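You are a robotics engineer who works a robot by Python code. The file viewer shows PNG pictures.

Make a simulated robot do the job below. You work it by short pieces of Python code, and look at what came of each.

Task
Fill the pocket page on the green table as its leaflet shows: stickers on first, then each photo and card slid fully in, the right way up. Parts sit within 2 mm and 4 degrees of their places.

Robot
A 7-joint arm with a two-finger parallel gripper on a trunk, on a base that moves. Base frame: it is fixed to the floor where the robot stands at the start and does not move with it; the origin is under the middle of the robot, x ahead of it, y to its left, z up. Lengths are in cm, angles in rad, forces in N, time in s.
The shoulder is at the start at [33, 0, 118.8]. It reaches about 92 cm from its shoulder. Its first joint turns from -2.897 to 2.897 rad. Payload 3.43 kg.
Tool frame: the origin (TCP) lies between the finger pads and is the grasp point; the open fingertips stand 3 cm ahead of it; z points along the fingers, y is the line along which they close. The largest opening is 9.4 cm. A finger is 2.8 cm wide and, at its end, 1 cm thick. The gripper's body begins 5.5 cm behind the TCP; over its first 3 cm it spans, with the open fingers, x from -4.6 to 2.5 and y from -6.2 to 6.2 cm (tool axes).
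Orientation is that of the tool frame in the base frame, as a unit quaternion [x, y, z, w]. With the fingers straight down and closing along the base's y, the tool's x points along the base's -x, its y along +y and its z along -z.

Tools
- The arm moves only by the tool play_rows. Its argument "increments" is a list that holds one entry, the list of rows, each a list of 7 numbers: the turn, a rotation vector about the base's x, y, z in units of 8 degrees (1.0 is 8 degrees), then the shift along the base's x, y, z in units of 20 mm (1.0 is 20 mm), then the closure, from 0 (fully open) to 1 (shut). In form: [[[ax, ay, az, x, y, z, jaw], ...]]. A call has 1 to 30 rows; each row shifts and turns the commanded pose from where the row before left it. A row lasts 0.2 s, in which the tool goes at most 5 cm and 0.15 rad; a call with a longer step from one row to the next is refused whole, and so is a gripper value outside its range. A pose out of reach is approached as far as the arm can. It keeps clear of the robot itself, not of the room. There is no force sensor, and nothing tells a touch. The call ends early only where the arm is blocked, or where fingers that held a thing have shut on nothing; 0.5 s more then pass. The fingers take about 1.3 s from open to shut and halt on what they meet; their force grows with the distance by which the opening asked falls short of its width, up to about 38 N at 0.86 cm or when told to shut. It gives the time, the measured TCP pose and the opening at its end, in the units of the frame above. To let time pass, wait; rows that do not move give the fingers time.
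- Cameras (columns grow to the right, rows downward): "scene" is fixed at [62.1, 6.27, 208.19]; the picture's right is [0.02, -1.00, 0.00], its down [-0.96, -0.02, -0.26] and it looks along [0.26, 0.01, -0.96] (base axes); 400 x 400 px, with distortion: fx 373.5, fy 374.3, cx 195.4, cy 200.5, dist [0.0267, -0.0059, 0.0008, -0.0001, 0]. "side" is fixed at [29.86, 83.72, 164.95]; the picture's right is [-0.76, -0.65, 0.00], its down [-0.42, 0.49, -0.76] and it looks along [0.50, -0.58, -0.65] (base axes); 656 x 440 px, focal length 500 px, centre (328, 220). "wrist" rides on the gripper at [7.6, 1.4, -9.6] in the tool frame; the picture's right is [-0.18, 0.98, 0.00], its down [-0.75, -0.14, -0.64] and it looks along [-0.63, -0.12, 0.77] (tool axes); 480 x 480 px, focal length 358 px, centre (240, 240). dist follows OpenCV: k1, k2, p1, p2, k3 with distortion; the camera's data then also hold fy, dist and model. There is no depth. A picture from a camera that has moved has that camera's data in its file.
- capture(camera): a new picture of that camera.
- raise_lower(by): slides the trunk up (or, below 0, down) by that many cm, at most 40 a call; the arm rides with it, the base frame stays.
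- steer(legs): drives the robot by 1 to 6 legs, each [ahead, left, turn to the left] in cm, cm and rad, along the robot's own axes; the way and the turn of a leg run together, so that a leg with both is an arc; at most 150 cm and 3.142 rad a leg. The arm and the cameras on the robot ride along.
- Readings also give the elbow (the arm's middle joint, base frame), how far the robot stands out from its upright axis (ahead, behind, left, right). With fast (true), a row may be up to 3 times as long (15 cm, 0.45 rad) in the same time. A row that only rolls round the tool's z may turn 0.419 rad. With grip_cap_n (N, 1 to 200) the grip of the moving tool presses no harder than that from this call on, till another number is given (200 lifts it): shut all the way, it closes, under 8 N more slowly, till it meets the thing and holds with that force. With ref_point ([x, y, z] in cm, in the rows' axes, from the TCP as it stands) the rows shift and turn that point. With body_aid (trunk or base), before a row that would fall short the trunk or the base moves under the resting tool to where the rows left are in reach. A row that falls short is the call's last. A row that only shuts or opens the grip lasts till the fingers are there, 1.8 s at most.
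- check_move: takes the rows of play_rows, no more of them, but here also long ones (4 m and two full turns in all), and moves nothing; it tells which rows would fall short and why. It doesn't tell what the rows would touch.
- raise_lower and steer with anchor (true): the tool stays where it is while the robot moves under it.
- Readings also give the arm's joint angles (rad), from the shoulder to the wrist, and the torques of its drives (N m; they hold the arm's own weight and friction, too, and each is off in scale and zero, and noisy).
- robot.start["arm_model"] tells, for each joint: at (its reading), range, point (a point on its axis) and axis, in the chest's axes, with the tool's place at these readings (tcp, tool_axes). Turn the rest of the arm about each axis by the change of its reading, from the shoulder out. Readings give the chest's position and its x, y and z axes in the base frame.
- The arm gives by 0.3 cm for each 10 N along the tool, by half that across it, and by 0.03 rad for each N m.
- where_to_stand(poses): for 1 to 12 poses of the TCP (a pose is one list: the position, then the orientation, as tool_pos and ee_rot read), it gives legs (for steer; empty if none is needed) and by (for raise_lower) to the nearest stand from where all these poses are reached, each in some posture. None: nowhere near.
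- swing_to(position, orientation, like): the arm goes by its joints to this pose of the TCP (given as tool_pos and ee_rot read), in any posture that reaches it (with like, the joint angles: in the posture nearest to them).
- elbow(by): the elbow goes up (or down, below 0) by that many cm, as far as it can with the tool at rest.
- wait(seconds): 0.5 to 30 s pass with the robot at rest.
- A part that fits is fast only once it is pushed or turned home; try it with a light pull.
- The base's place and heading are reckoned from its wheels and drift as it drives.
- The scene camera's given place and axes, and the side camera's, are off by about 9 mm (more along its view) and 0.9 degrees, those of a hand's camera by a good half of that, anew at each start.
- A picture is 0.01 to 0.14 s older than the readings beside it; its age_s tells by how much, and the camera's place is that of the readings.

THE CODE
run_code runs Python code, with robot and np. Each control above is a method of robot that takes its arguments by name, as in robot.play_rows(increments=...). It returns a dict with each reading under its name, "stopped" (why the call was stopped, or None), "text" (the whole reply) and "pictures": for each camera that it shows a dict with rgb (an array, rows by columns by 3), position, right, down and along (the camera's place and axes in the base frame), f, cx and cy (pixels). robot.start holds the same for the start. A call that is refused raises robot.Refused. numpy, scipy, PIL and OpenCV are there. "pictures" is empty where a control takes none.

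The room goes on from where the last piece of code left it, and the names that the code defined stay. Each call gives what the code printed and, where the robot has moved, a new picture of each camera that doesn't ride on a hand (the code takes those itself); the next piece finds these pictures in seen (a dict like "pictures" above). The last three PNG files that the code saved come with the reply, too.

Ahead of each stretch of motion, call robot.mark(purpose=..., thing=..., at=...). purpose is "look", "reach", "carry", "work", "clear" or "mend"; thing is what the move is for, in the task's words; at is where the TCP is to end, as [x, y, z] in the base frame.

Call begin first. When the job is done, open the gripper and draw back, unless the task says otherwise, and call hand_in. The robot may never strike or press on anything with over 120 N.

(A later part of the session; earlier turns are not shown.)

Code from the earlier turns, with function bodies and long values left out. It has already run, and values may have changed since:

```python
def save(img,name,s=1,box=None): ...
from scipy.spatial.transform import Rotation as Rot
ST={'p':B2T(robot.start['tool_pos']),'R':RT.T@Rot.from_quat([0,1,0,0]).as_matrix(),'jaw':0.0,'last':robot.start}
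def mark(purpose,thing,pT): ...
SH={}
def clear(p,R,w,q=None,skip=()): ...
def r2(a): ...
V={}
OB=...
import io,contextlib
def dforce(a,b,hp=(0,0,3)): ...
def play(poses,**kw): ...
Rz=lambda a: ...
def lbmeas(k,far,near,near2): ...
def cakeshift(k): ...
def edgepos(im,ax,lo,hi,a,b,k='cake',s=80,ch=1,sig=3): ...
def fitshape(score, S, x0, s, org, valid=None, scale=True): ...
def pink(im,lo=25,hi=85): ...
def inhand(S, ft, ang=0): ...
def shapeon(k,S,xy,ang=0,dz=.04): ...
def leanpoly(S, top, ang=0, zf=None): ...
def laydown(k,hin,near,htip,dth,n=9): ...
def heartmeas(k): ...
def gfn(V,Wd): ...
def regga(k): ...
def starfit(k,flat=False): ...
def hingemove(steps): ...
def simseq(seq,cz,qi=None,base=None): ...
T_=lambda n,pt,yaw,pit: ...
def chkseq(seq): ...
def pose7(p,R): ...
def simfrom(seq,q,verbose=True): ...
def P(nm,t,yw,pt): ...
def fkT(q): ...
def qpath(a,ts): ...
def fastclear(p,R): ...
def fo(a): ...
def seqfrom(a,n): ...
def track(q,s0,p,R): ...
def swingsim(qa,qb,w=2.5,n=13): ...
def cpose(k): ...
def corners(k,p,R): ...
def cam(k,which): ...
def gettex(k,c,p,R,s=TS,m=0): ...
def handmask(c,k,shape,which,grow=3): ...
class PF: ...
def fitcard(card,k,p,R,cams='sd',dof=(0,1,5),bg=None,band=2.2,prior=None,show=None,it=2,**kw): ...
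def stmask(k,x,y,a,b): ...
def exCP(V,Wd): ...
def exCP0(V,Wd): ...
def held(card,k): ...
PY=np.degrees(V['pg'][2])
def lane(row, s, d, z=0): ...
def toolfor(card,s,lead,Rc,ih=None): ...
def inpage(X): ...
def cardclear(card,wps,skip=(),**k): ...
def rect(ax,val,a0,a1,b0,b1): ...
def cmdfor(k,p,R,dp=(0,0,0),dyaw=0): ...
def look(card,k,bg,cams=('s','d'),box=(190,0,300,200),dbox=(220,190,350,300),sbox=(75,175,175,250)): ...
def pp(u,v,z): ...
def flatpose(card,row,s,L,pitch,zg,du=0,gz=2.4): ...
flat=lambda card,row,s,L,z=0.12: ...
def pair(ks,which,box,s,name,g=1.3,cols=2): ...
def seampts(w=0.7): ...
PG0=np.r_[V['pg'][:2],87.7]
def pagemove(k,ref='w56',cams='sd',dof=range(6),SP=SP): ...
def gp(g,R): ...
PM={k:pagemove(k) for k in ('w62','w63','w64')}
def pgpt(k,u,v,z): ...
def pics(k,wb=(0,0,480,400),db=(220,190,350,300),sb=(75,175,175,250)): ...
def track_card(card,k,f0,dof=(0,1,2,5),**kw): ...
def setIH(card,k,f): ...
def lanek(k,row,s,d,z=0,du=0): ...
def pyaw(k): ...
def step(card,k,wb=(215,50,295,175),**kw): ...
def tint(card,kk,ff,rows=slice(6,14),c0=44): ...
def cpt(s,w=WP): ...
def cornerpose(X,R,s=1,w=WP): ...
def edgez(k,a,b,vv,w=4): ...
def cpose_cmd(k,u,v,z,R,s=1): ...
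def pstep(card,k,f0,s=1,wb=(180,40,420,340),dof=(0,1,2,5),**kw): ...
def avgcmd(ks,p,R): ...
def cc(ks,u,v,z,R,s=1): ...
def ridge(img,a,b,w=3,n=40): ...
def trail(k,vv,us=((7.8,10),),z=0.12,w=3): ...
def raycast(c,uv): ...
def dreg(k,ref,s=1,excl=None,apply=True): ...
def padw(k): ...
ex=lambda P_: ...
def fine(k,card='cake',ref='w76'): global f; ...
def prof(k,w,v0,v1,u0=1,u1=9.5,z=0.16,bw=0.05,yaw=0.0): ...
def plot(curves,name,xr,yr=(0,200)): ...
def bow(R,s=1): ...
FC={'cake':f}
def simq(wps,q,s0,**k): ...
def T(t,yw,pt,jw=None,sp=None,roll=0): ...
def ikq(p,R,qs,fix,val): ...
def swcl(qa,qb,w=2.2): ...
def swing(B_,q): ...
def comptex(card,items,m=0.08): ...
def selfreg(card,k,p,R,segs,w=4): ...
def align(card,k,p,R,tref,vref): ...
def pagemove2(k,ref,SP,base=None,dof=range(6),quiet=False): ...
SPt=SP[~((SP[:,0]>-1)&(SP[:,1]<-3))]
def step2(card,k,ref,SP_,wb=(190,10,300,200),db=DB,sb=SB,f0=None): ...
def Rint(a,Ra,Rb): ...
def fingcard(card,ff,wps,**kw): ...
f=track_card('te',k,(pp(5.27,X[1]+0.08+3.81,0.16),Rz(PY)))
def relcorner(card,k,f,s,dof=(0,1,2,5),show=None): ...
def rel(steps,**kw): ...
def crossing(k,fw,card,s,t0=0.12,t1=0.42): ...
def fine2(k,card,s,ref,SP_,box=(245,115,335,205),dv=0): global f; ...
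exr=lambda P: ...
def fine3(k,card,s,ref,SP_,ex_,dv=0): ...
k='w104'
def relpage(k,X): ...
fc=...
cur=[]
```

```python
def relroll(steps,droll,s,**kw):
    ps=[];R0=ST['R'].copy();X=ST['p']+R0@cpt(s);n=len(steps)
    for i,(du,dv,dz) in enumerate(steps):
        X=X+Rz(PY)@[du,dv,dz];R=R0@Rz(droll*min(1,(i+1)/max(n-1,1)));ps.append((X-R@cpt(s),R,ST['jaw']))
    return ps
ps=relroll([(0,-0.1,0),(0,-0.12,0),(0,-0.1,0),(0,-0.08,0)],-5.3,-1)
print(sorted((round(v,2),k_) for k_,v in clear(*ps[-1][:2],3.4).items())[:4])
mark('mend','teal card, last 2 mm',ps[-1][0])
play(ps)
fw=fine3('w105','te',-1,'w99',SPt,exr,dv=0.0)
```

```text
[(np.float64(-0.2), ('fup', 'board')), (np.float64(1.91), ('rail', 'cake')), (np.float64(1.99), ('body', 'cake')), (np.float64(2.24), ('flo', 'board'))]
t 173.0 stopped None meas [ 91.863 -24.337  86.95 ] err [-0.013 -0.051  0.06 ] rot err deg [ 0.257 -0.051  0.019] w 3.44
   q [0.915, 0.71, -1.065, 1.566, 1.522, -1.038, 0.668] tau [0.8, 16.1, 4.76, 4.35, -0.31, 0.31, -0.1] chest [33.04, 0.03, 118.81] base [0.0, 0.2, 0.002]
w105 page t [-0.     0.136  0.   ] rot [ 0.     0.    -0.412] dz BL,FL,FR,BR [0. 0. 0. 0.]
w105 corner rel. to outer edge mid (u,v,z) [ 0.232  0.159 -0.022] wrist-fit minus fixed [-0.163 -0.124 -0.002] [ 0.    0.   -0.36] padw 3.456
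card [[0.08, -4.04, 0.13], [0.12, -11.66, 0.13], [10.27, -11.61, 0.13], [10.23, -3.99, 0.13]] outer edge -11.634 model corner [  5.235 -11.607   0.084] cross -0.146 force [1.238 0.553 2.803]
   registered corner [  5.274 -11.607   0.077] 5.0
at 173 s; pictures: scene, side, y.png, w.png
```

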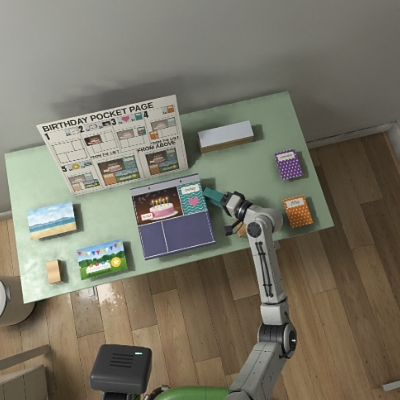

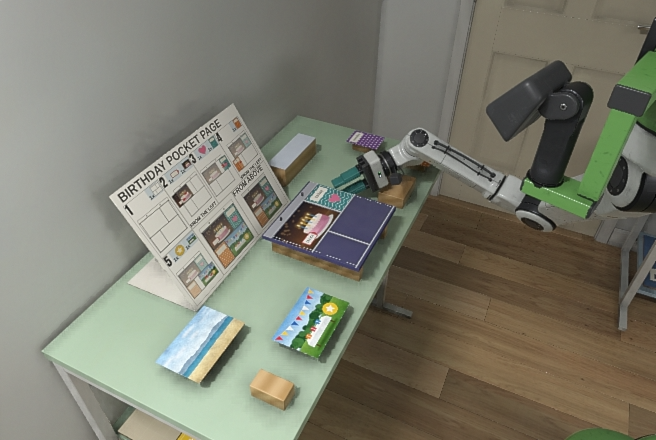

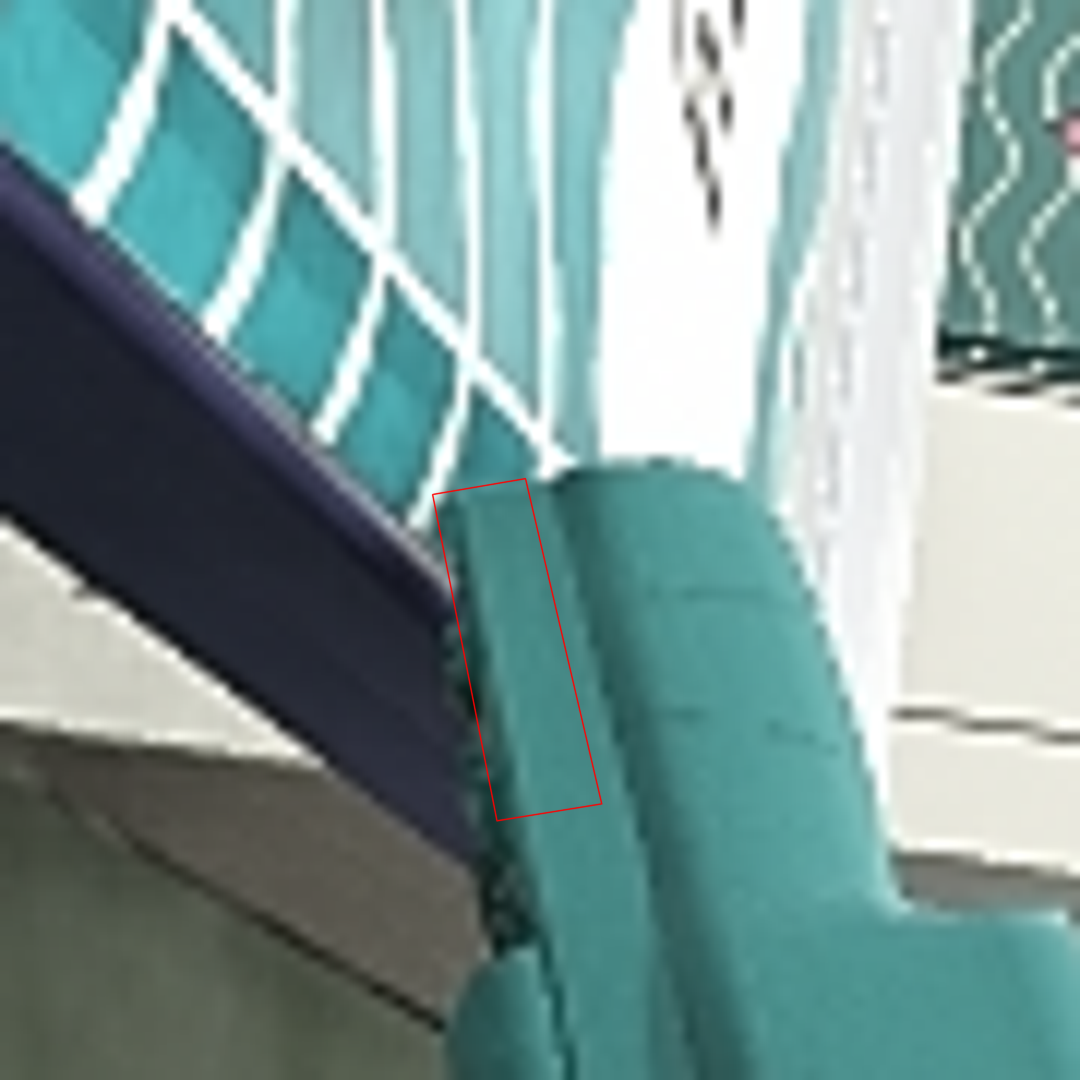

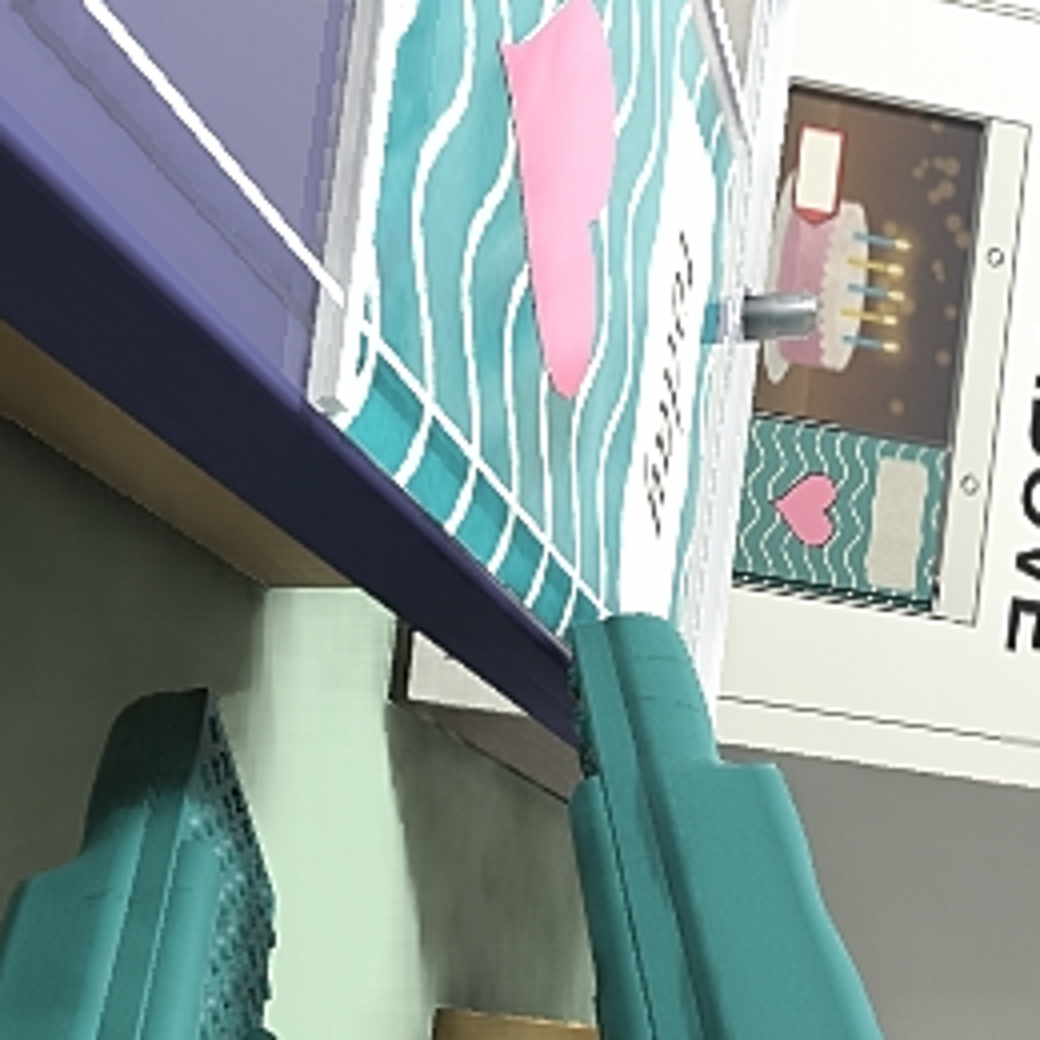

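```python
rel([(0,-0.09,0),(0,-0.08,0)])
fw=fine3('w106','te',-1,'w105',SPt,exr,dv=0.0);print(dforce('w99','w106'))
```

```text
t 173.5 stopped None meas [ 91.803 -24.404  87.01 ] err [-0.073  0.053  0.12 ] rot err deg [ 0.128 -0.086 -0.06 ] w 3.44
   q [0.916, 0.709, -1.065, 1.566, 1.52, -1.038, 0.668] tau [0.62, 15.67, 4.4, 4.39, -0.19, 0.18, -0.2] chest [33.03, 0.03, 118.81] base [0.0, 0.2, 0.002]
w106 page t [-0.     0.137  0.   ] rot [ 0.     0.    -0.413] dz BL,FL,FR,BR [0. 0. 0. 0.]
w106 corner rel. to outer edge mid (u,v,z) [ 0.162  0.103 -0.011] wrist-fit minus fixed [-0.137 -0.131  0.014] [ 0.    0.   -0.31] padw 3.459
card [[0.08, -4.04, 0.13], [0.12, -11.66, 0.13], [10.27, -11.61, 0.13], [10.23, -3.99, 0.13]] outer edge -11.635 model corner [  5.195 -11.67    0.109] cross -0.128 force [ 0.372 -0.604  0.181]
   registered corner [  5.237 -11.649   0.076] 2.1
[ 1.608 -0.053  2.985]
at 174 s; pictures: scene, side, y.png, w.png
```

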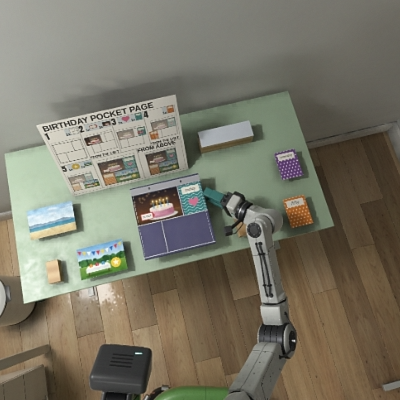

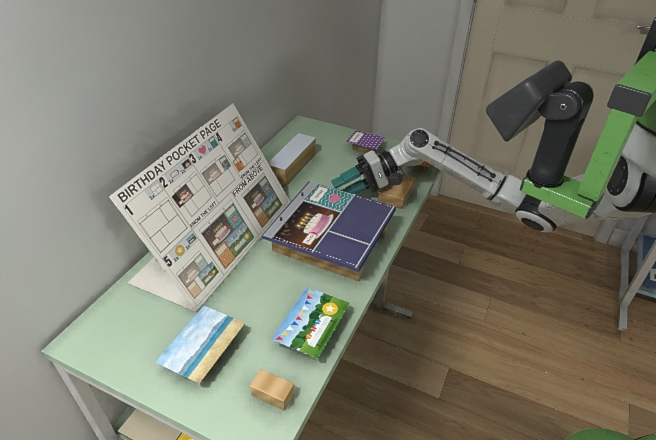

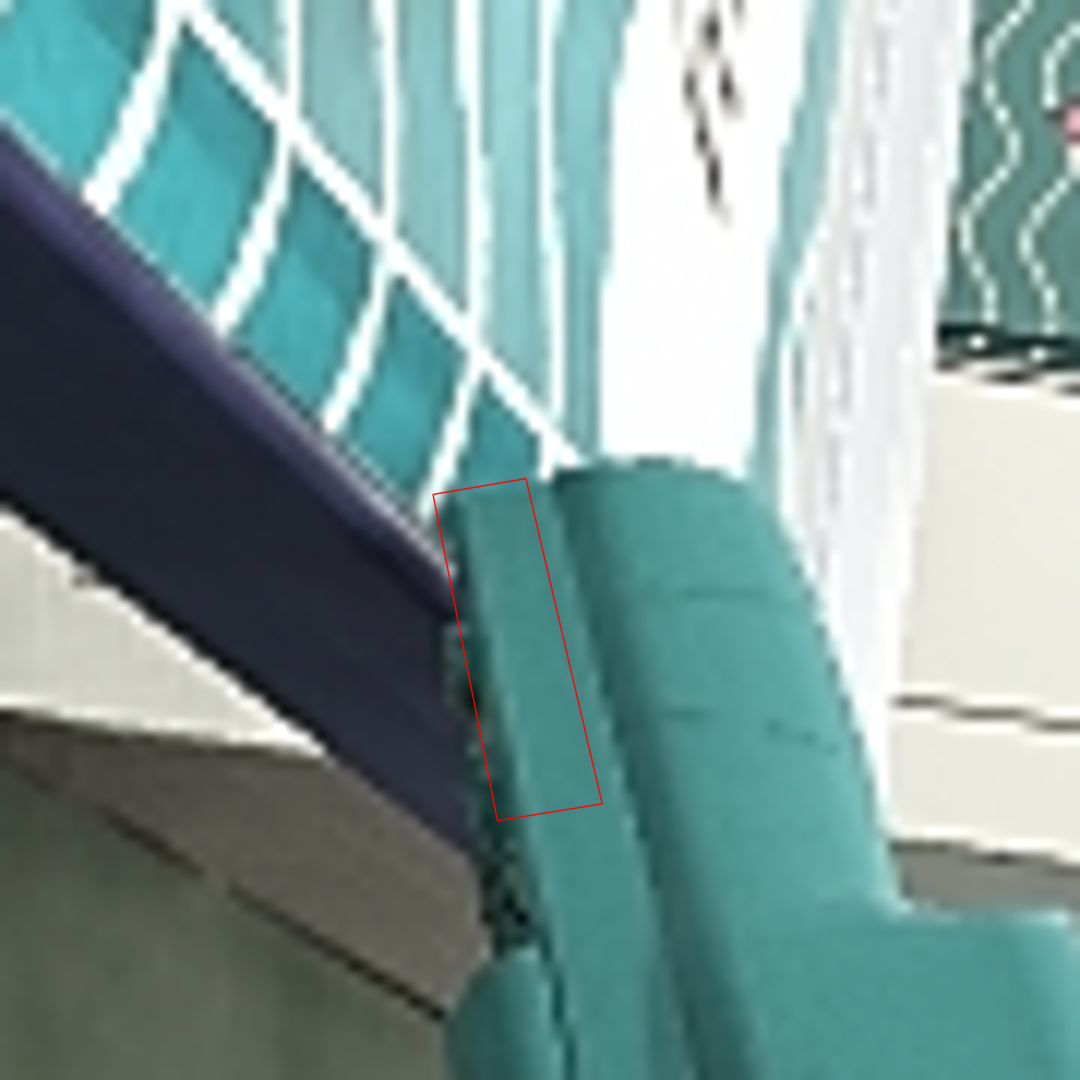

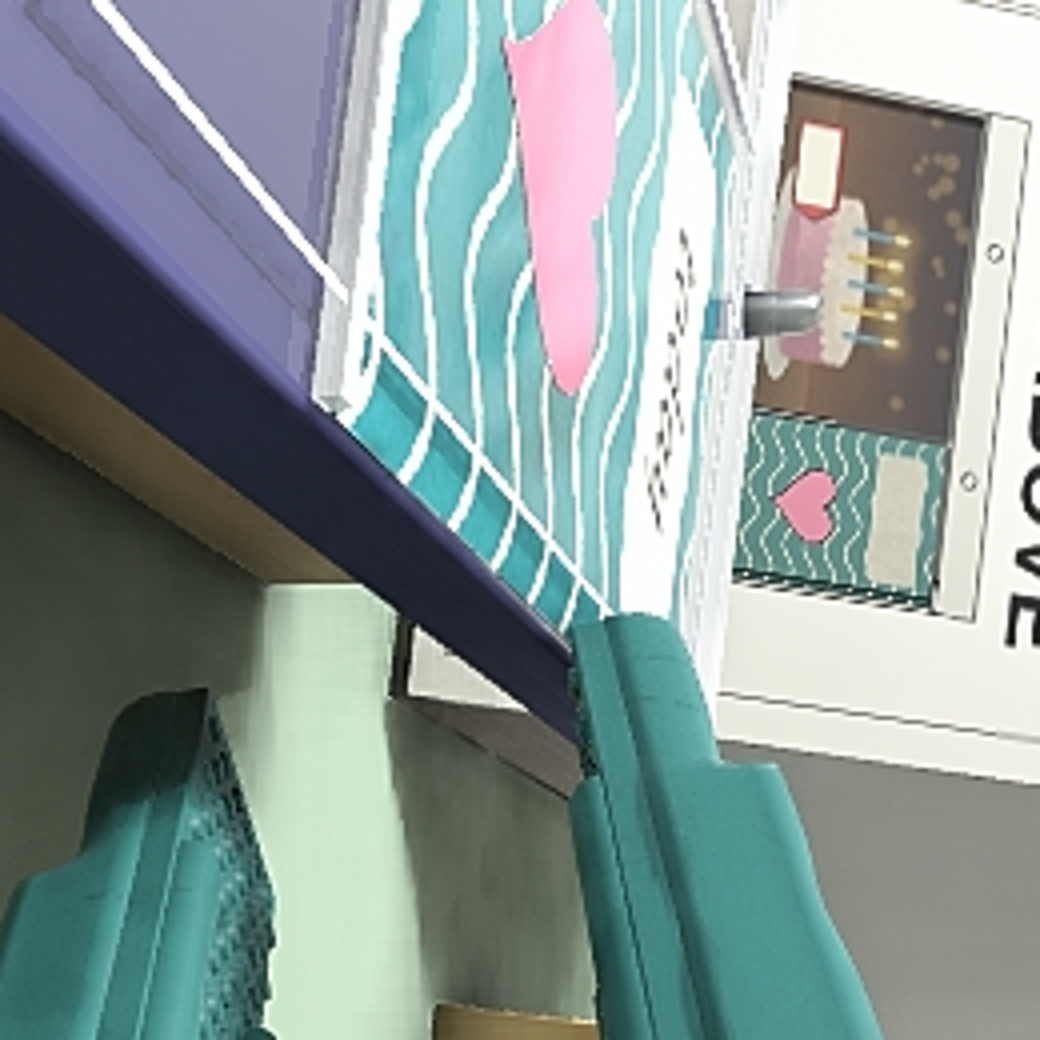

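```python
rel([(0,-0.08,0),(0,-0.07,0)])
fw=fine3('w107','te',-1,'w105',SPt,exr,dv=0.0);print(dforce('w99','w107'))
```

```text
t 174.2 stopped None meas [ 91.852 -24.417  87.   ] err [-0.026  0.19   0.11 ] rot err deg [ 0.128 -0.086 -0.06 ] w 3.42
   q [0.915, 0.712, -1.063, 1.56, 1.524, -1.04, 0.663] tau [0.07, 16.36, 5.24, 4.16, -0.22, 0.37, -0.15] chest [33.03, 0.03, 118.81] base [0.0, 0.2, 0.002]
w107 page t [0.002 0.136 0.   ] rot [ 0.   0.  -0.4] dz BL,FL,FR,BR [0. 0. 0. 0.]
w107 corner rel. to outer edge mid (u,v,z) [ 0.193 -0.083 -0.071] wrist-fit minus fixed [-0.135  0.029  0.016] [ 0.    0.   -0.38] padw 3.452
card [[0.09, -4.03, 0.14], [0.12, -11.65, 0.14], [10.27, -11.6, 0.14], [10.24, -3.98, 0.14]] outer edge -11.628 model corner [  5.226 -11.688   0.057] cross 0.103 force [-0.433 -0.27  -0.339]
   registered corner [  5.252 -11.827   0.023] 3.4
[0.823 0.279 2.454]
at 174 s; pictures: scene, side, y.png, w.png
```

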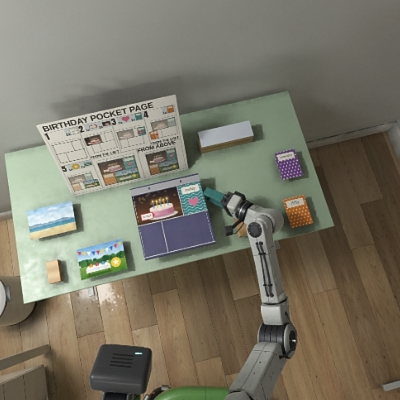

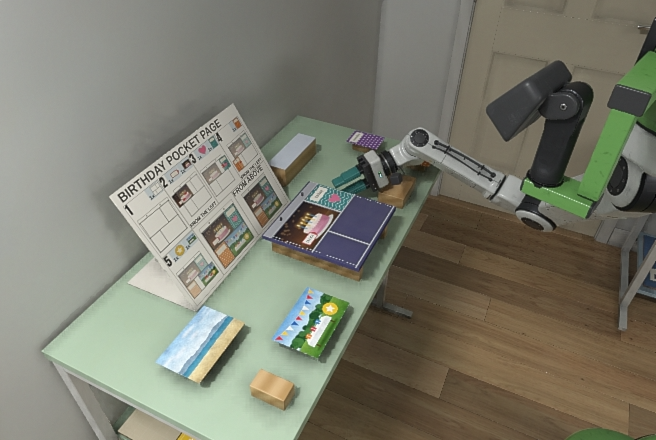

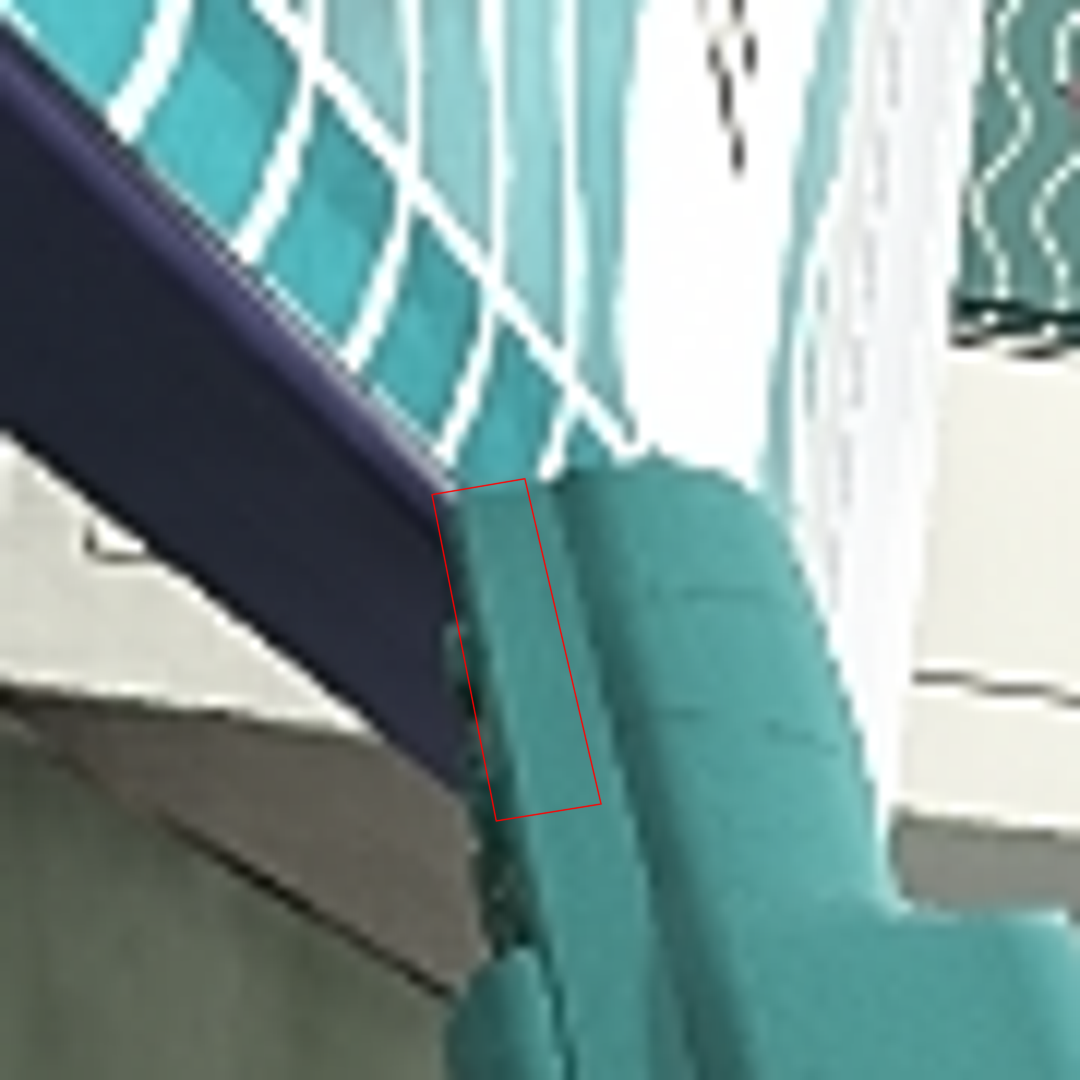

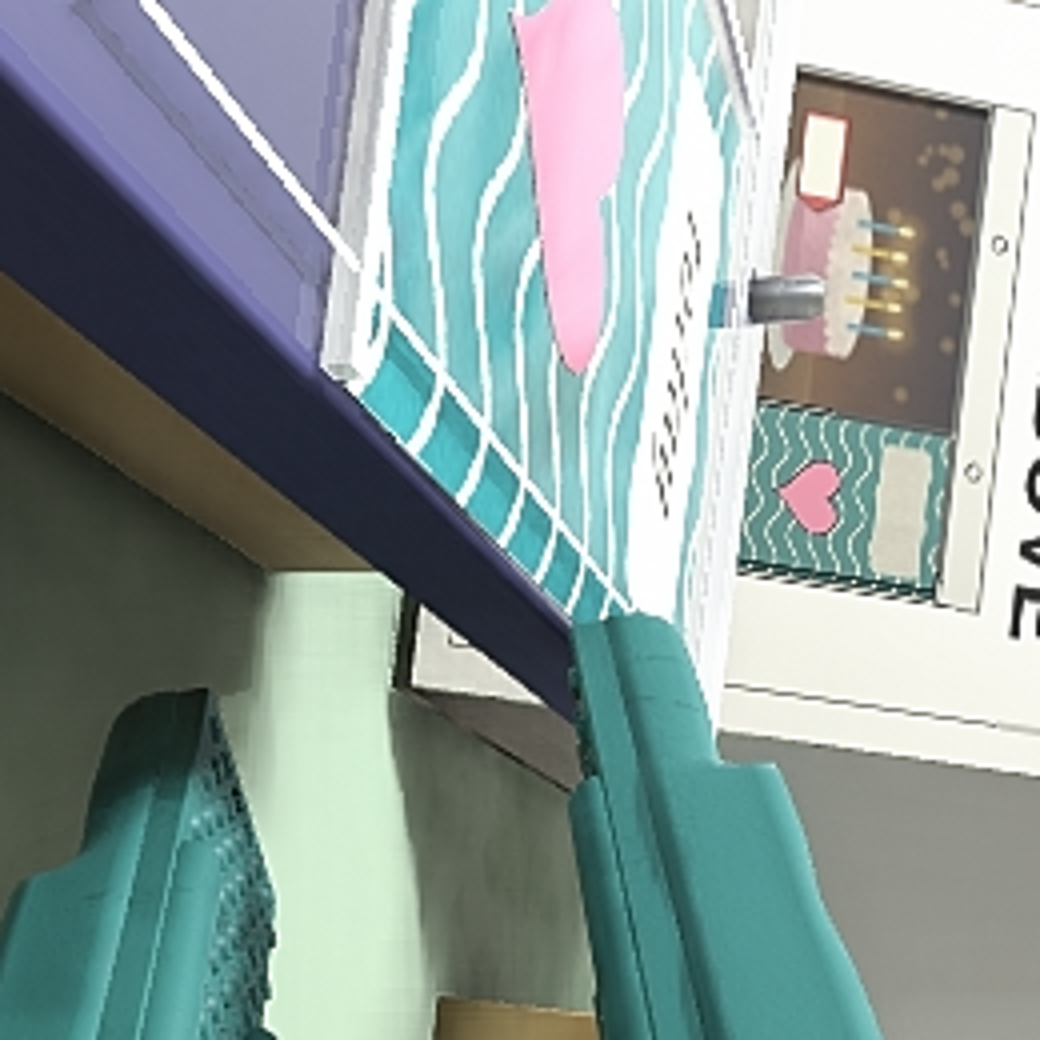

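```python
mark('work','teal card, fully in',ST['p']+[0,0.5,0])
rel([(0,0.15,0),(0,0.12,0),(0,0.12,0),(0,0.1,0)])
fw=fine3('w108','te',-1,'w105',SPt,exr,dv=0.05);print(dforce('w99','w108'));print(np.round(relpage('w108',corners('te',*f)),3))
```

```text
t 175.1 stopped None meas [ 91.865 -24.368  87.03 ] err [-0.011 -0.252  0.14 ] rot err deg [ 0.193  0.025 -0.243] w 3.38
   q [0.915, 0.709, -1.063, 1.567, 1.513, -1.037, 0.672] tau [-4.32, 14.56, 2.65, 5.69, 0.42, 0.24, -0.12] chest [33.03, -0.01, 118.81] base [0.0, 0.19, 0.002]
w108 page t [0.003 0.138 0.   ] rot [ 0.     0.    -0.413] dz BL,FL,FR,BR [0. 0. 0. 0.]
w108 corner rel. to outer edge mid (u,v,z) [ 0.21  -0.058 -0.073] wrist-fit minus fixed [-0.152  0.006  0.042] [ 0.    0.   -0.36] padw 3.412
card [[0.09, -4.03, 0.14], [0.12, -11.65, 0.14], [10.27, -11.6, 0.14], [10.24, -3.98, 0.14]] outer edge -11.626 model corner [  5.231 -11.679   0.1  ] cross -0.013 force [-4.515 -6.155  1.395]
   registered corner [  5.276 -11.794   0.044] 3.9
[-3.299 -5.602  4.208]
[[  0.115  -4.167   0.136]
 [  0.206 -11.787   0.136]
 [ 10.355 -11.666   0.136]
 [ 10.264  -4.046   0.136]]
at 175 s; pictures: scene, side, y.png, w.png
```

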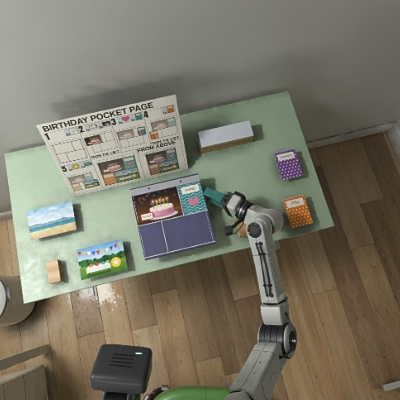

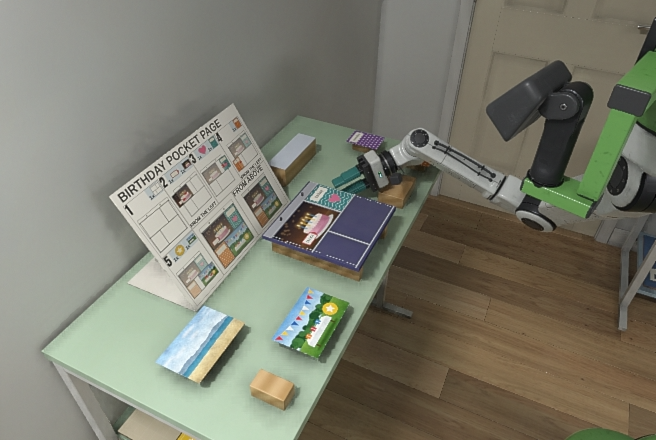

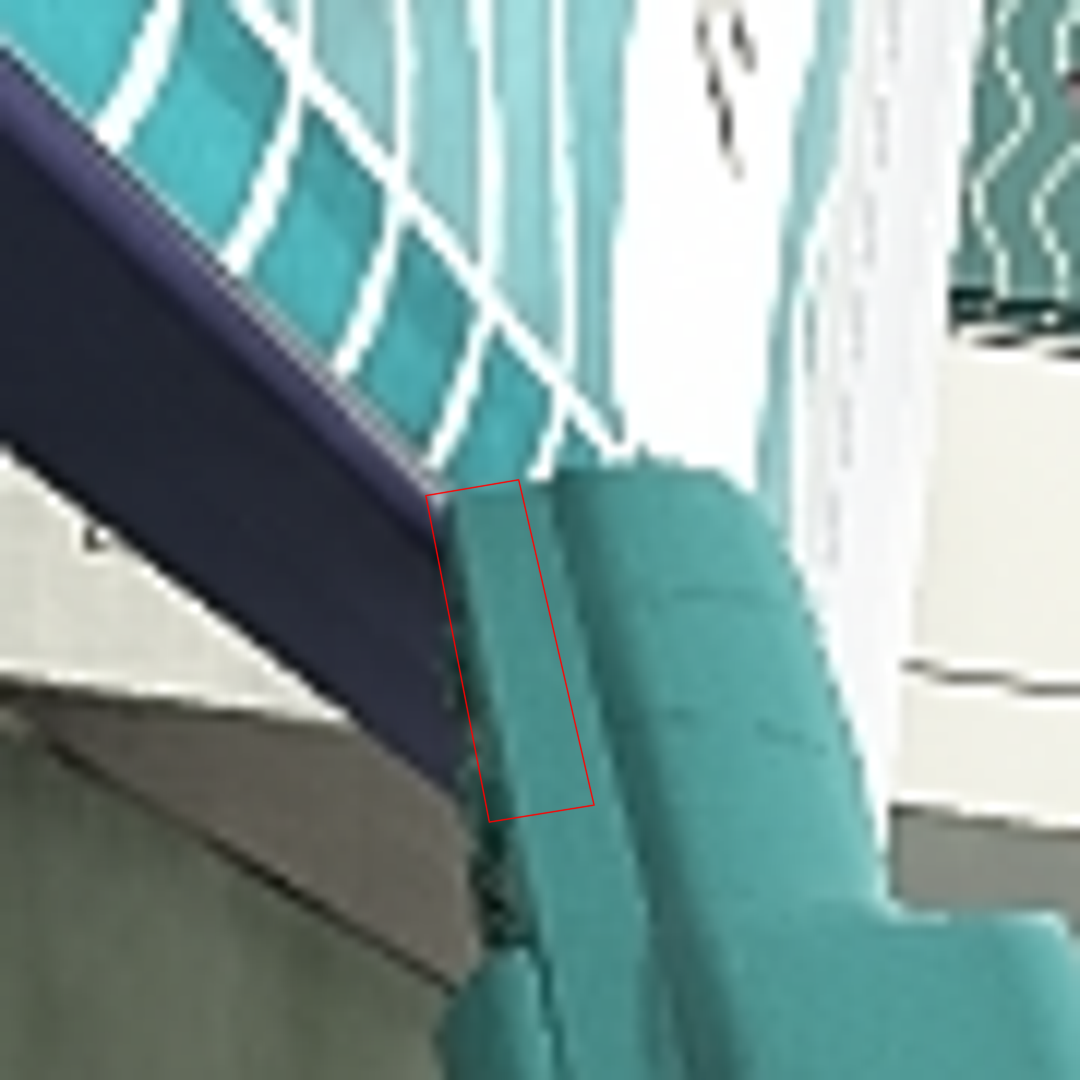

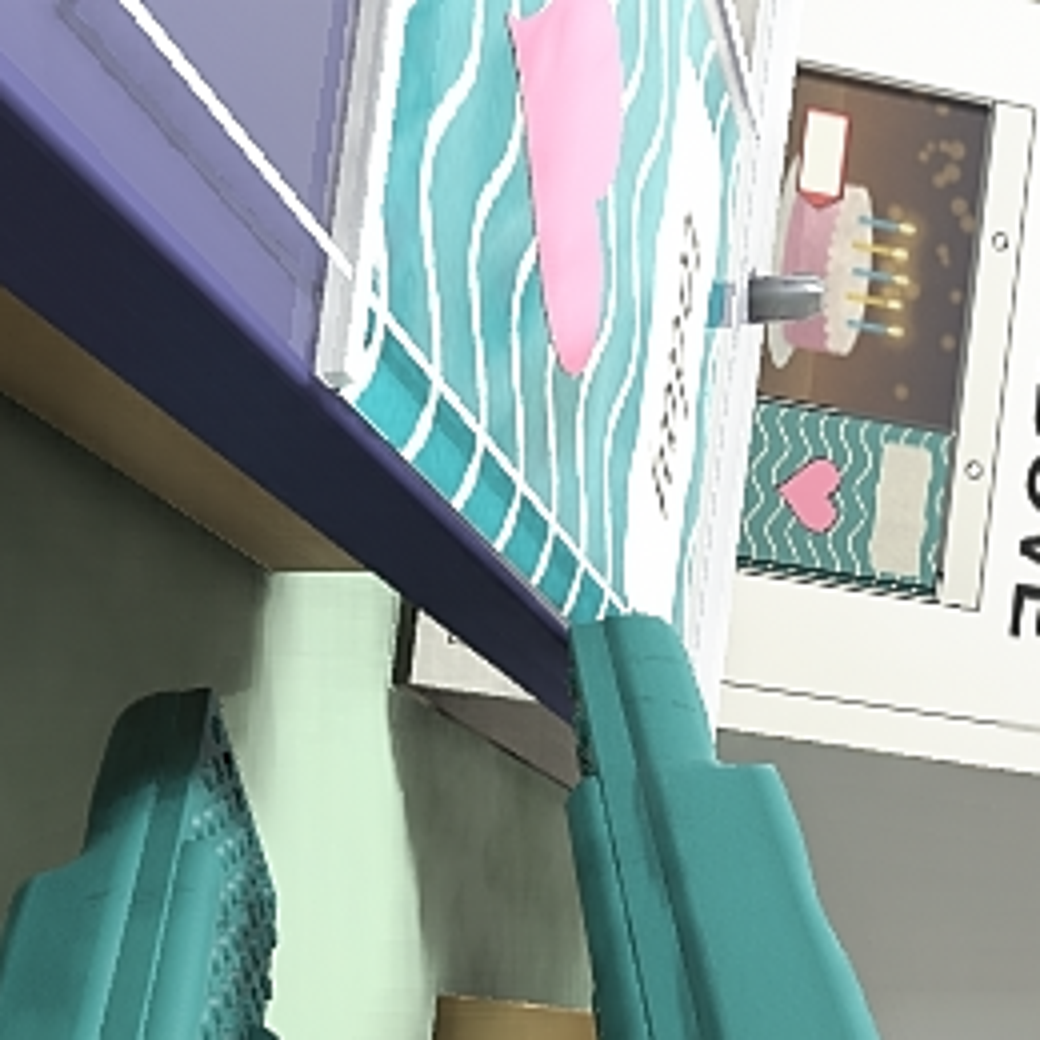

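```python
ps=relroll([(0,0,0.012)]*5,-9,-1)
print(sorted((round(v,2),k_) for k_,v in clear(*ps[-1][:2],3.4).items())[:4],ps[-1][1][:,1])
play(ps)
fw=fine3('w109','te',-1,'w105',SPt,exr,dv=0.05);print(dforce('w99','w109'));print(np.round(relpage('w109',corners('te',*f)),3))
```

```text
[(np.float64(-0.14), ('fup', 'board')), (np.float64(1.97), ('rail', 'cake')), (np.float64(2.02), ('body', 'cake')), (np.float64(2.25), ('flo', 'board'))] [0.147 0.369 0.918]
t 176.2 stopped None meas [ 92.207 -24.368  87.37 ] err [ 0.094 -0.137  0.199] rot err deg [ 0.114  0.104 -0.268] w 3.41
   q [0.906, 0.714, -1.061, 1.566, 1.51, -1.035, 0.527] tau [-0.92, 15.01, 3.42, 5.58, 0.14, 0.1, -0.18] chest [33.04, 0.02, 118.81] base [0.0, 0.2, 0.002]
w109 page t [0.001 0.143 0.   ] rot [ 0.     0.    -0.437] dz BL,FL,FR,BR [0. 0. 0. 0.]
w109 corner rel. to outer edge mid (u,v,z) [ 0.34   0.043 -0.062] wrist-fit minus fixed [-0.177 -0.14   0.084] [ 0.    0.   -0.23] padw 3.441
card [[0.19, -3.73, 0.14], [0.12, -11.35, 0.14], [10.27, -11.43, 0.14], [10.34, -3.81, 0.14]] outer edge -11.388 model corner [  5.344 -11.496   0.141] cross 0.058 force [-0.445 -2.963  0.148]
   registered corner [  5.364 -11.524   0.069] 5.5
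[ 0.749 -2.391  2.967]
[[  0.216  -3.868   0.138]
 [  0.21  -11.488   0.138]
 [ 10.36  -11.494   0.138]
 [ 10.366  -3.874   0.138]]
at 176 s; pictures: scene, side, y.png, w.png
```

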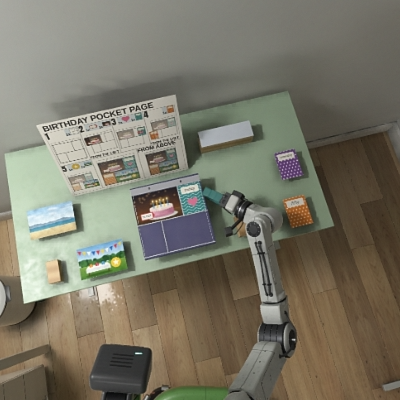

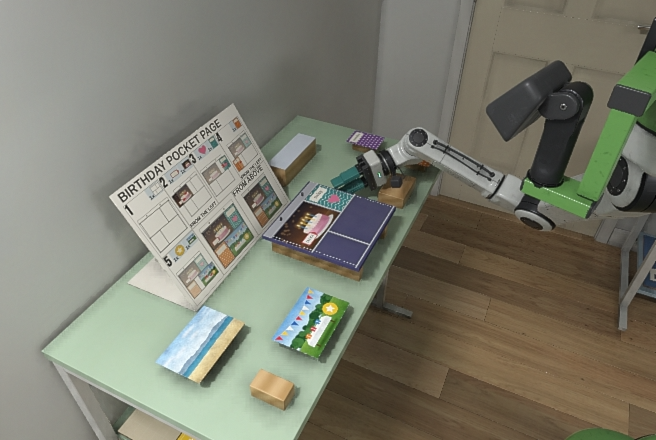

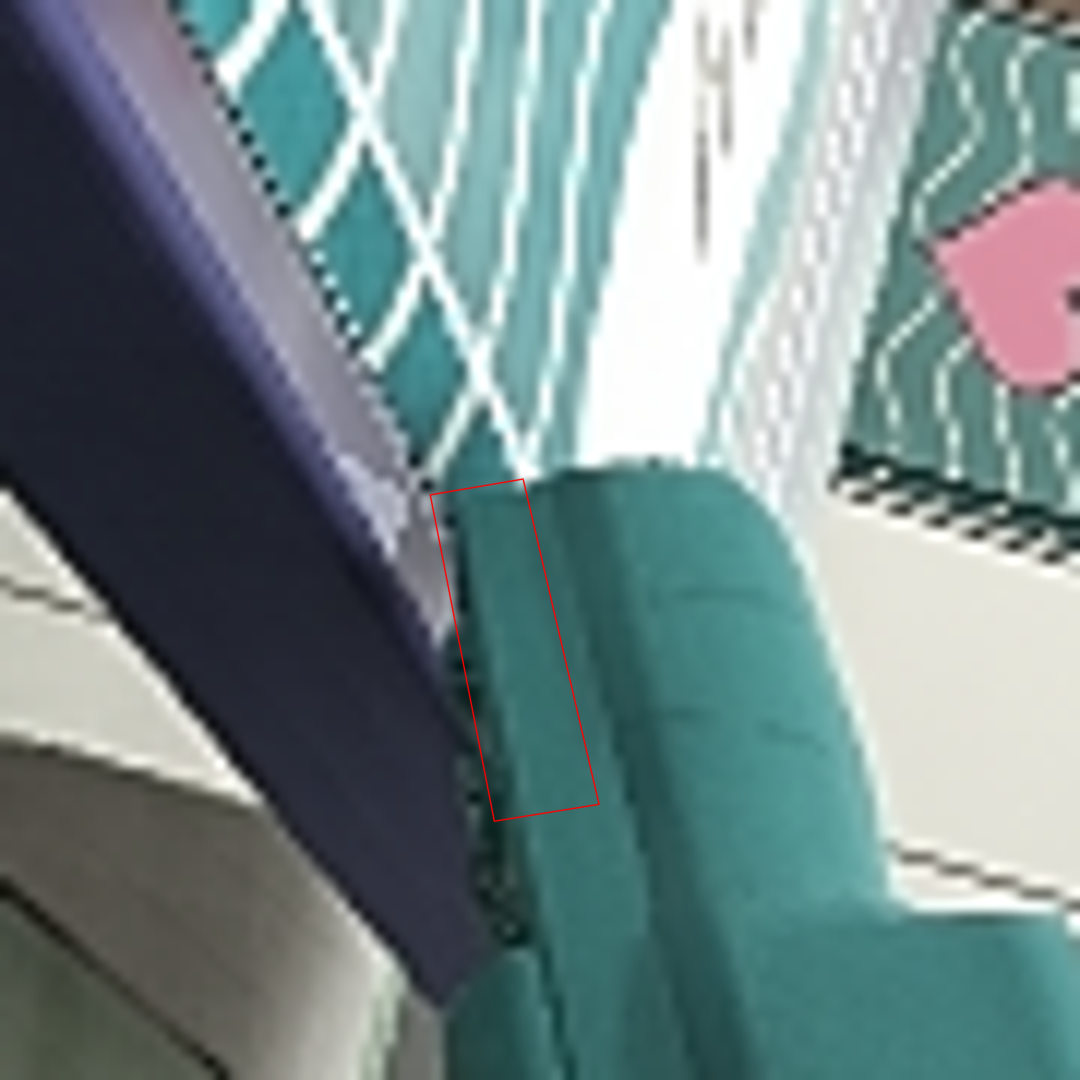

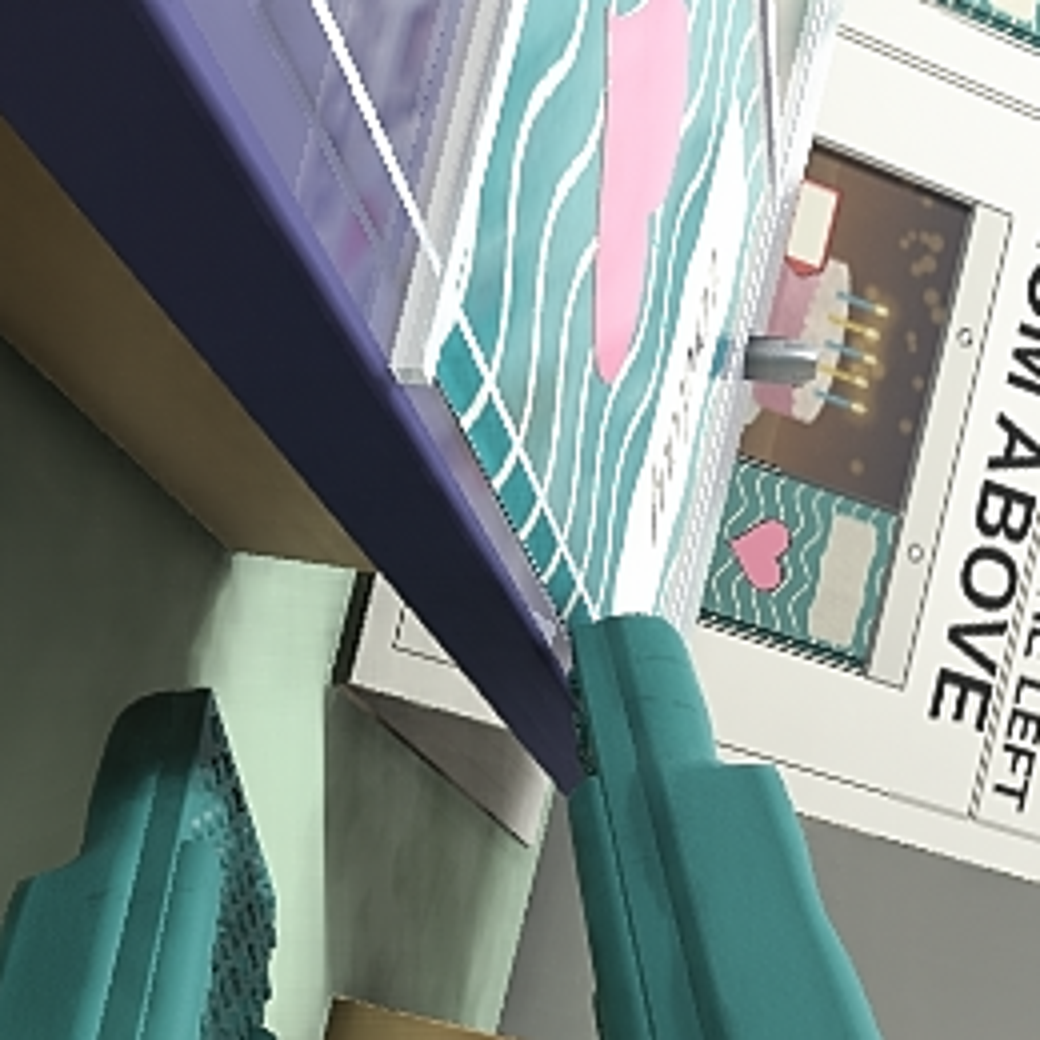

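```python
FC['te']=f
print(OB['orange'],OB['garden'],OB['purple'],OB['table'],np.round(corners('or',*cpose('or')),2),np.degrees(V['or'][2]))
Co=corners('or',*cpose('or'))[0]
qn=np.array(ST['last']['joint angles'])
tipnow=ST['p']+3*ST['R'][:,2];print(tipnow)
res=[]
for A_ in [T(tipnow+[-2,-3,3],45,18),T(tipnow+[-3,-4,4.5],45,15),T(tipnow+[-4,-6,5],35,15),T(tipnow+[-5,-9,5],25,15)]:
    Q,em,_=simq([A_[:2]],qn,dict(ST));qa=Q[-1]
    for B_ in [T(Co+[-2.5,2.5,5],-45,15),T(Co+[-2.5,2.5,7],-45,20),T(Co+[-3,3,3.5],-45,10)]:
        for q0 in ([1.67,0.82,-1.91,1.92,2.34,0.82,0],):
            for q3 in (-1.7,-1.9,-2.1):
                qb,e=ikq(B_[0],B_[1],np.array(q0),2,q3)
                print(np.round(A_[0],1),np.round(B_[0],1),np.round(qa,2),np.round(qb,2),round(e,2),round(swcl(qa,qb,3.4),1))
```

```text
([76, -55.3, 80], [86.4, -47.6, 83.5]) ([75.8, 8.9, 80], [86.1, 24.2, 83.5]) ([93, -57.2, 80], [103.3, -49.4, 83.5]) ([73.6, -63.3, 76], [127.7, 45, 80]) [[ 76.15 -47.66  83.47]
 [ 76.22 -55.28  83.47]
 [ 86.37 -55.18  83.47]
 [ 86.3  -47.56  83.47]] 0.5454113115475743
[ 94.095 -22.27   86.064]
[ 90.1 -27.3  90. ] [ 71.6 -43.1  89.2] [ 0.97  0.71 -1.01  1.59  1.6  -1.1   0.64] [ 0.71 -0.8  -1.7   2.03  0.17  2.01  1.94] 1.11 4.2
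[ 90.1 -27.3  90. ] [ 71.6 -43.1  89.2] [ 0.97  0.71 -1.01  1.59  1.6  -1.1   0.64] [ 0.92 -0.81 -1.9   2.03  0.17  2.01  1.92] 1.13 4.3
[ 90.1 -27.3  90. ] [ 71.6 -43.1  89.2] [ 0.97  0.71 -1.01  1.59  1.6  -1.1   0.64] [ 1.13 -0.82 -2.1   2.03  0.18  2.01  1.9 ] 1.17 4.3
[ 90.1 -27.3  90. ] [ 71.7 -43.2  91.5] [ 0.97  0.71 -1.01  1.59  1.6  -1.1   0.64] [ 0.69 -0.74 -1.7   2.08  0.21  1.86  1.94] 0.0 5.3
[ 90.1 -27.3  90. ] [ 71.7 -43.2  91.5] [ 0.97  0.71 -1.01  1.59  1.6  -1.1   0.64] [ 0.88 -0.73 -1.9   2.08  0.21  1.86  1.95] 0.0 5.3
[ 90.1 -27.3  90. ] [ 71.7 -43.2  91.5] [ 0.97  0.71 -1.01  1.59  1.6  -1.1   0.64] [ 1.07 -0.72 -2.1   2.07  0.2   1.85  1.97] 0.0 5.3
[ 90.1 -27.3  90. ] [ 71.1 -42.6  87.5] [ 0.97  0.71 -1.01  1.59  1.6  -1.1   0.64] [ 0.71 -0.82 -1.7   2.04  0.15  2.01  1.94] 4.26 4.7
[ 90.1 -27.3  90. ] [ 71.1 -42.6  87.5] [ 0.97  0.71 -1.01  1.59  1.6  -1.1   0.64] [ 0.92 -0.83 -1.9   2.04  0.17  2.01  1.9 ] 4.3 4.7
[ 90.1 -27.3  90. ] [ 71.1 -42.6  87.5] [ 0.97  0.71 -1.01  1.59  1.6  -1.1   0.64] [ 1.14 -0.85 -2.1   2.05  0.2   2.01  1.85] 4.36 4.5
[ 89.  -28.3  91.3] [ 71.6 -43.1  89.2] [-0.73  0.23  0.48  1.42  0.95  0.74  0.09] [ 0.71 -0.8  -1.7   2.03  0.17  2.01  1.94] 1.11 2.2
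[ 89.  -28.3  91.3] [ 71.6 -43.1  89.2] [-0.73  0.23  0.48  1.42  0.95  0.74  0.09] [ 0.92 -0.81 -1.9   2.03  0.17  2.01  1.92] 1.13 2.8
[ 89.  -28.3  91.3] [ 71.6 -43.1  89.2] [-0.73  0.23  0.48  1.42  0.95  0.74  0.09] [ 1.13 -0.82 -2.1   2.03  0.18  2.01  1.9 ] 1.17 3.4
[ 89.  -28.3  91.3] [ 71.7 -43.2  91.5] [-0.73  0.23  0.48  1.42  0.95  0.74  0.09] [ 0.69 -0.74 -1.7   2.08  0.21  1.86  1.94] 0.0 3.2
[ 89.  -28.3  91.3] [ 71.7 -43.2  91.5] [-0.73  0.23  0.48  1.42  0.95  0.74  0.09] [ 0.88 -0.73 -1.9   2.08  0.21  1.86  1.95] 0.0 3.7
[ 89.  -28.3  91.3] [ 71.7 -43.2  91.5] [-0.73  0.23  0.48  1.42  0.95  0.74  0.09] [ 1.07 -0.72 -2.1   2.07  0.2   1.85  1.97] 0.0 4.2
[ 89.  -28.3  91.3] [ 71.1 -42.6  87.5] [-0.73  0.23  0.48  1.42  0.95  0.74  0.09] [ 0.71 -0.82 -1.7   2.04  0.15  2.01  1.94] 4.26 1.9
[ 89.  -28.3  91.3] [ 71.1 -42.6  87.5] [-0.73  0.23  0.48  1.42  0.95  0.74  0.09] [ 0.92 -0.83 -1.9   2.04  0.17  2.01  1.9 ] 4.3 2.6
[ 89.  -28.3  91.3] [ 71.1 -42.6  87.5] [-0.73  0.23  0.48  1.42  0.95  0.74  0.09] [ 1.14 -0.85 -2.1   2.05  0.2   2.01  1.85] 4.36 3.1
[ 87.7 -29.9  91.8] [ 71.6 -43.1  89.2] [-0.79  0.23  0.55  1.58  0.93  0.8   0.13] [ 0.71 -0.8  -1.7   2.03  0.17  2.01  1.94] 1.11 4.1
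[ 87.7 -29.9  91.8] [ 71.6 -43.1  89.2] [-0.79  0.23  0.55  1.58  0.93  0.8   0.13] [ 0.92 -0.81 -1.9   2.03  0.17  2.01  1.92] 1.13 4.2
[ 87.7 -29.9  91.8] [ 71.6 -43.1  89.2] [-0.79  0.23  0.55  1.58  0.93  0.8   0.13] [ 1.13 -0.82 -2.1   2.03  0.18  2.01  1.9 ] 1.17 4.3
[ 87.7 -29.9  91.8] [ 71.7 -43.2  91.5] [-0.79  0.23  0.55  1.58  0.93  0.8   0.13] [ 0.69 -0.74 -1.7   2.08  0.21  1.86  1.94] 0.0 5.1
[ 87.7 -29.9  91.8] [ 71.7 -43.2  91.5] [-0.79  0.23  0.55  1.58  0.93  0.8   0.13] [ 0.88 -0.73 -1.9   2.08  0.21  1.86  1.95] 0.0 5.3
[ 87.7 -29.9  91.8] [ 71.7 -43.2  91.5] [-0.79  0.23  0.55  1.58  0.93  0.8   0.13] [ 1.07 -0.72 -2.1   2.07  0.2   1.85  1.97] 0.0 5.3
[ 87.7 -29.9  91.8] [ 71.1 -42.6  87.5] [-0.79  0.23  0.55  1.58  0.93  0.8   0.13] [ 0.71 -0.82 -1.7   2.04  0.15  2.01  1.94] 4.26 4.5
[ 87.7 -29.9  91.8] [ 71.1 -42.6  87.5] [-0.79  0.23  0.55  1.58  0.93  0.8   0.13] [ 0.92 -0.83 -1.9   2.04  0.17  2.01  1.9 ] 4.3 4.6
[ 87.7 -29.9  91.8] [ 71.1 -42.6  87.5] [-0.79  0.23  0.55  1.58  0.93  0.8   0.13] [ 1.14 -0.85 -2.1   2.05  0.2   2.01  1.85] 4.36 4.8
[ 86.5 -32.5  91.8] [ 71.6 -43.1  89.2] [-0.83  0.22  0.61  1.68  0.91  0.89  0.16] [ 0.71 -0.8  -1.7   2.03  0.17  2.01  1.94] 1.11 4.3
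[ 86.5 -32.5  91.8] [ 71.6 -43.1  89.2] [-0.83  0.22  0.61  1.68  0.91  0.89  0.16] [ 0.92 -0.81 -1.9   2.03  0.17  2.01  1.92] 1.13 4.4
[ 86.5 -32.5  91.8] [ 71.6 -43.1  89.2] [-0.83  0.22  0.61  1.68  0.91  0.89  0.16] [ 1.13 -0.82 -2.1   2.03  0.18  2.01  1.9 ] 1.17 4.5
[ 86.5 -32.5  91.8] [ 71.7 -43.2  91.5] [-0.83  0.22  0.61  1.68  0.91  0.89  0.16] [ 0.69 -0.74 -1.7   2.08  0.21  1.86  1.94] 0.0 5.2
[ 86.5 -32.5  91.8] [ 71.7 -43.2  91.5] [-0.83  0.22  0.61  1.68  0.91  0.89  0.16] [ 0.88 -0.73 -1.9   2.08  0.21  1.86  1.95] 0.0 5.2
[ 86.5 -32.5  91.8] [ 71.7 -43.2  91.5] [-0.83  0.22  0.61  1.68  0.91  0.89  0.16] [ 1.07 -0.72 -2.1   2.07  0.2   1.85  1.97] 0.0 5.2
[ 86.5 -32.5  91.8] [ 71.1 -42.6  87.5] [-0.83  0.22  0.61  1.68  0.91  0.89  0.16] [ 0.71 -0.82 -1.7   2.04  0.15  2.01  1.94] 4.26 4.7
[ 86.5 -32.5  91.8] [ 71.1 -42.6  87.5] [-0.83  0.22  0.61  1.68  0.91  0.89  0.16] [ 0.92 -0.83 -1.9   2.04  0.17  2.01  1.9 ] 4.3 4.8
[ 86.5 -32.5  91.8] [ 71.1 -42.6  87.5] [-0.83  0.22  0.61  1.68  0.91  0.89  0.16] [ 1.14 -0.85 -2.1   2.05  0.2   2.01  1.85] 4.36 4.9
at 176 s; pictures: none, as the robot has not moved
```

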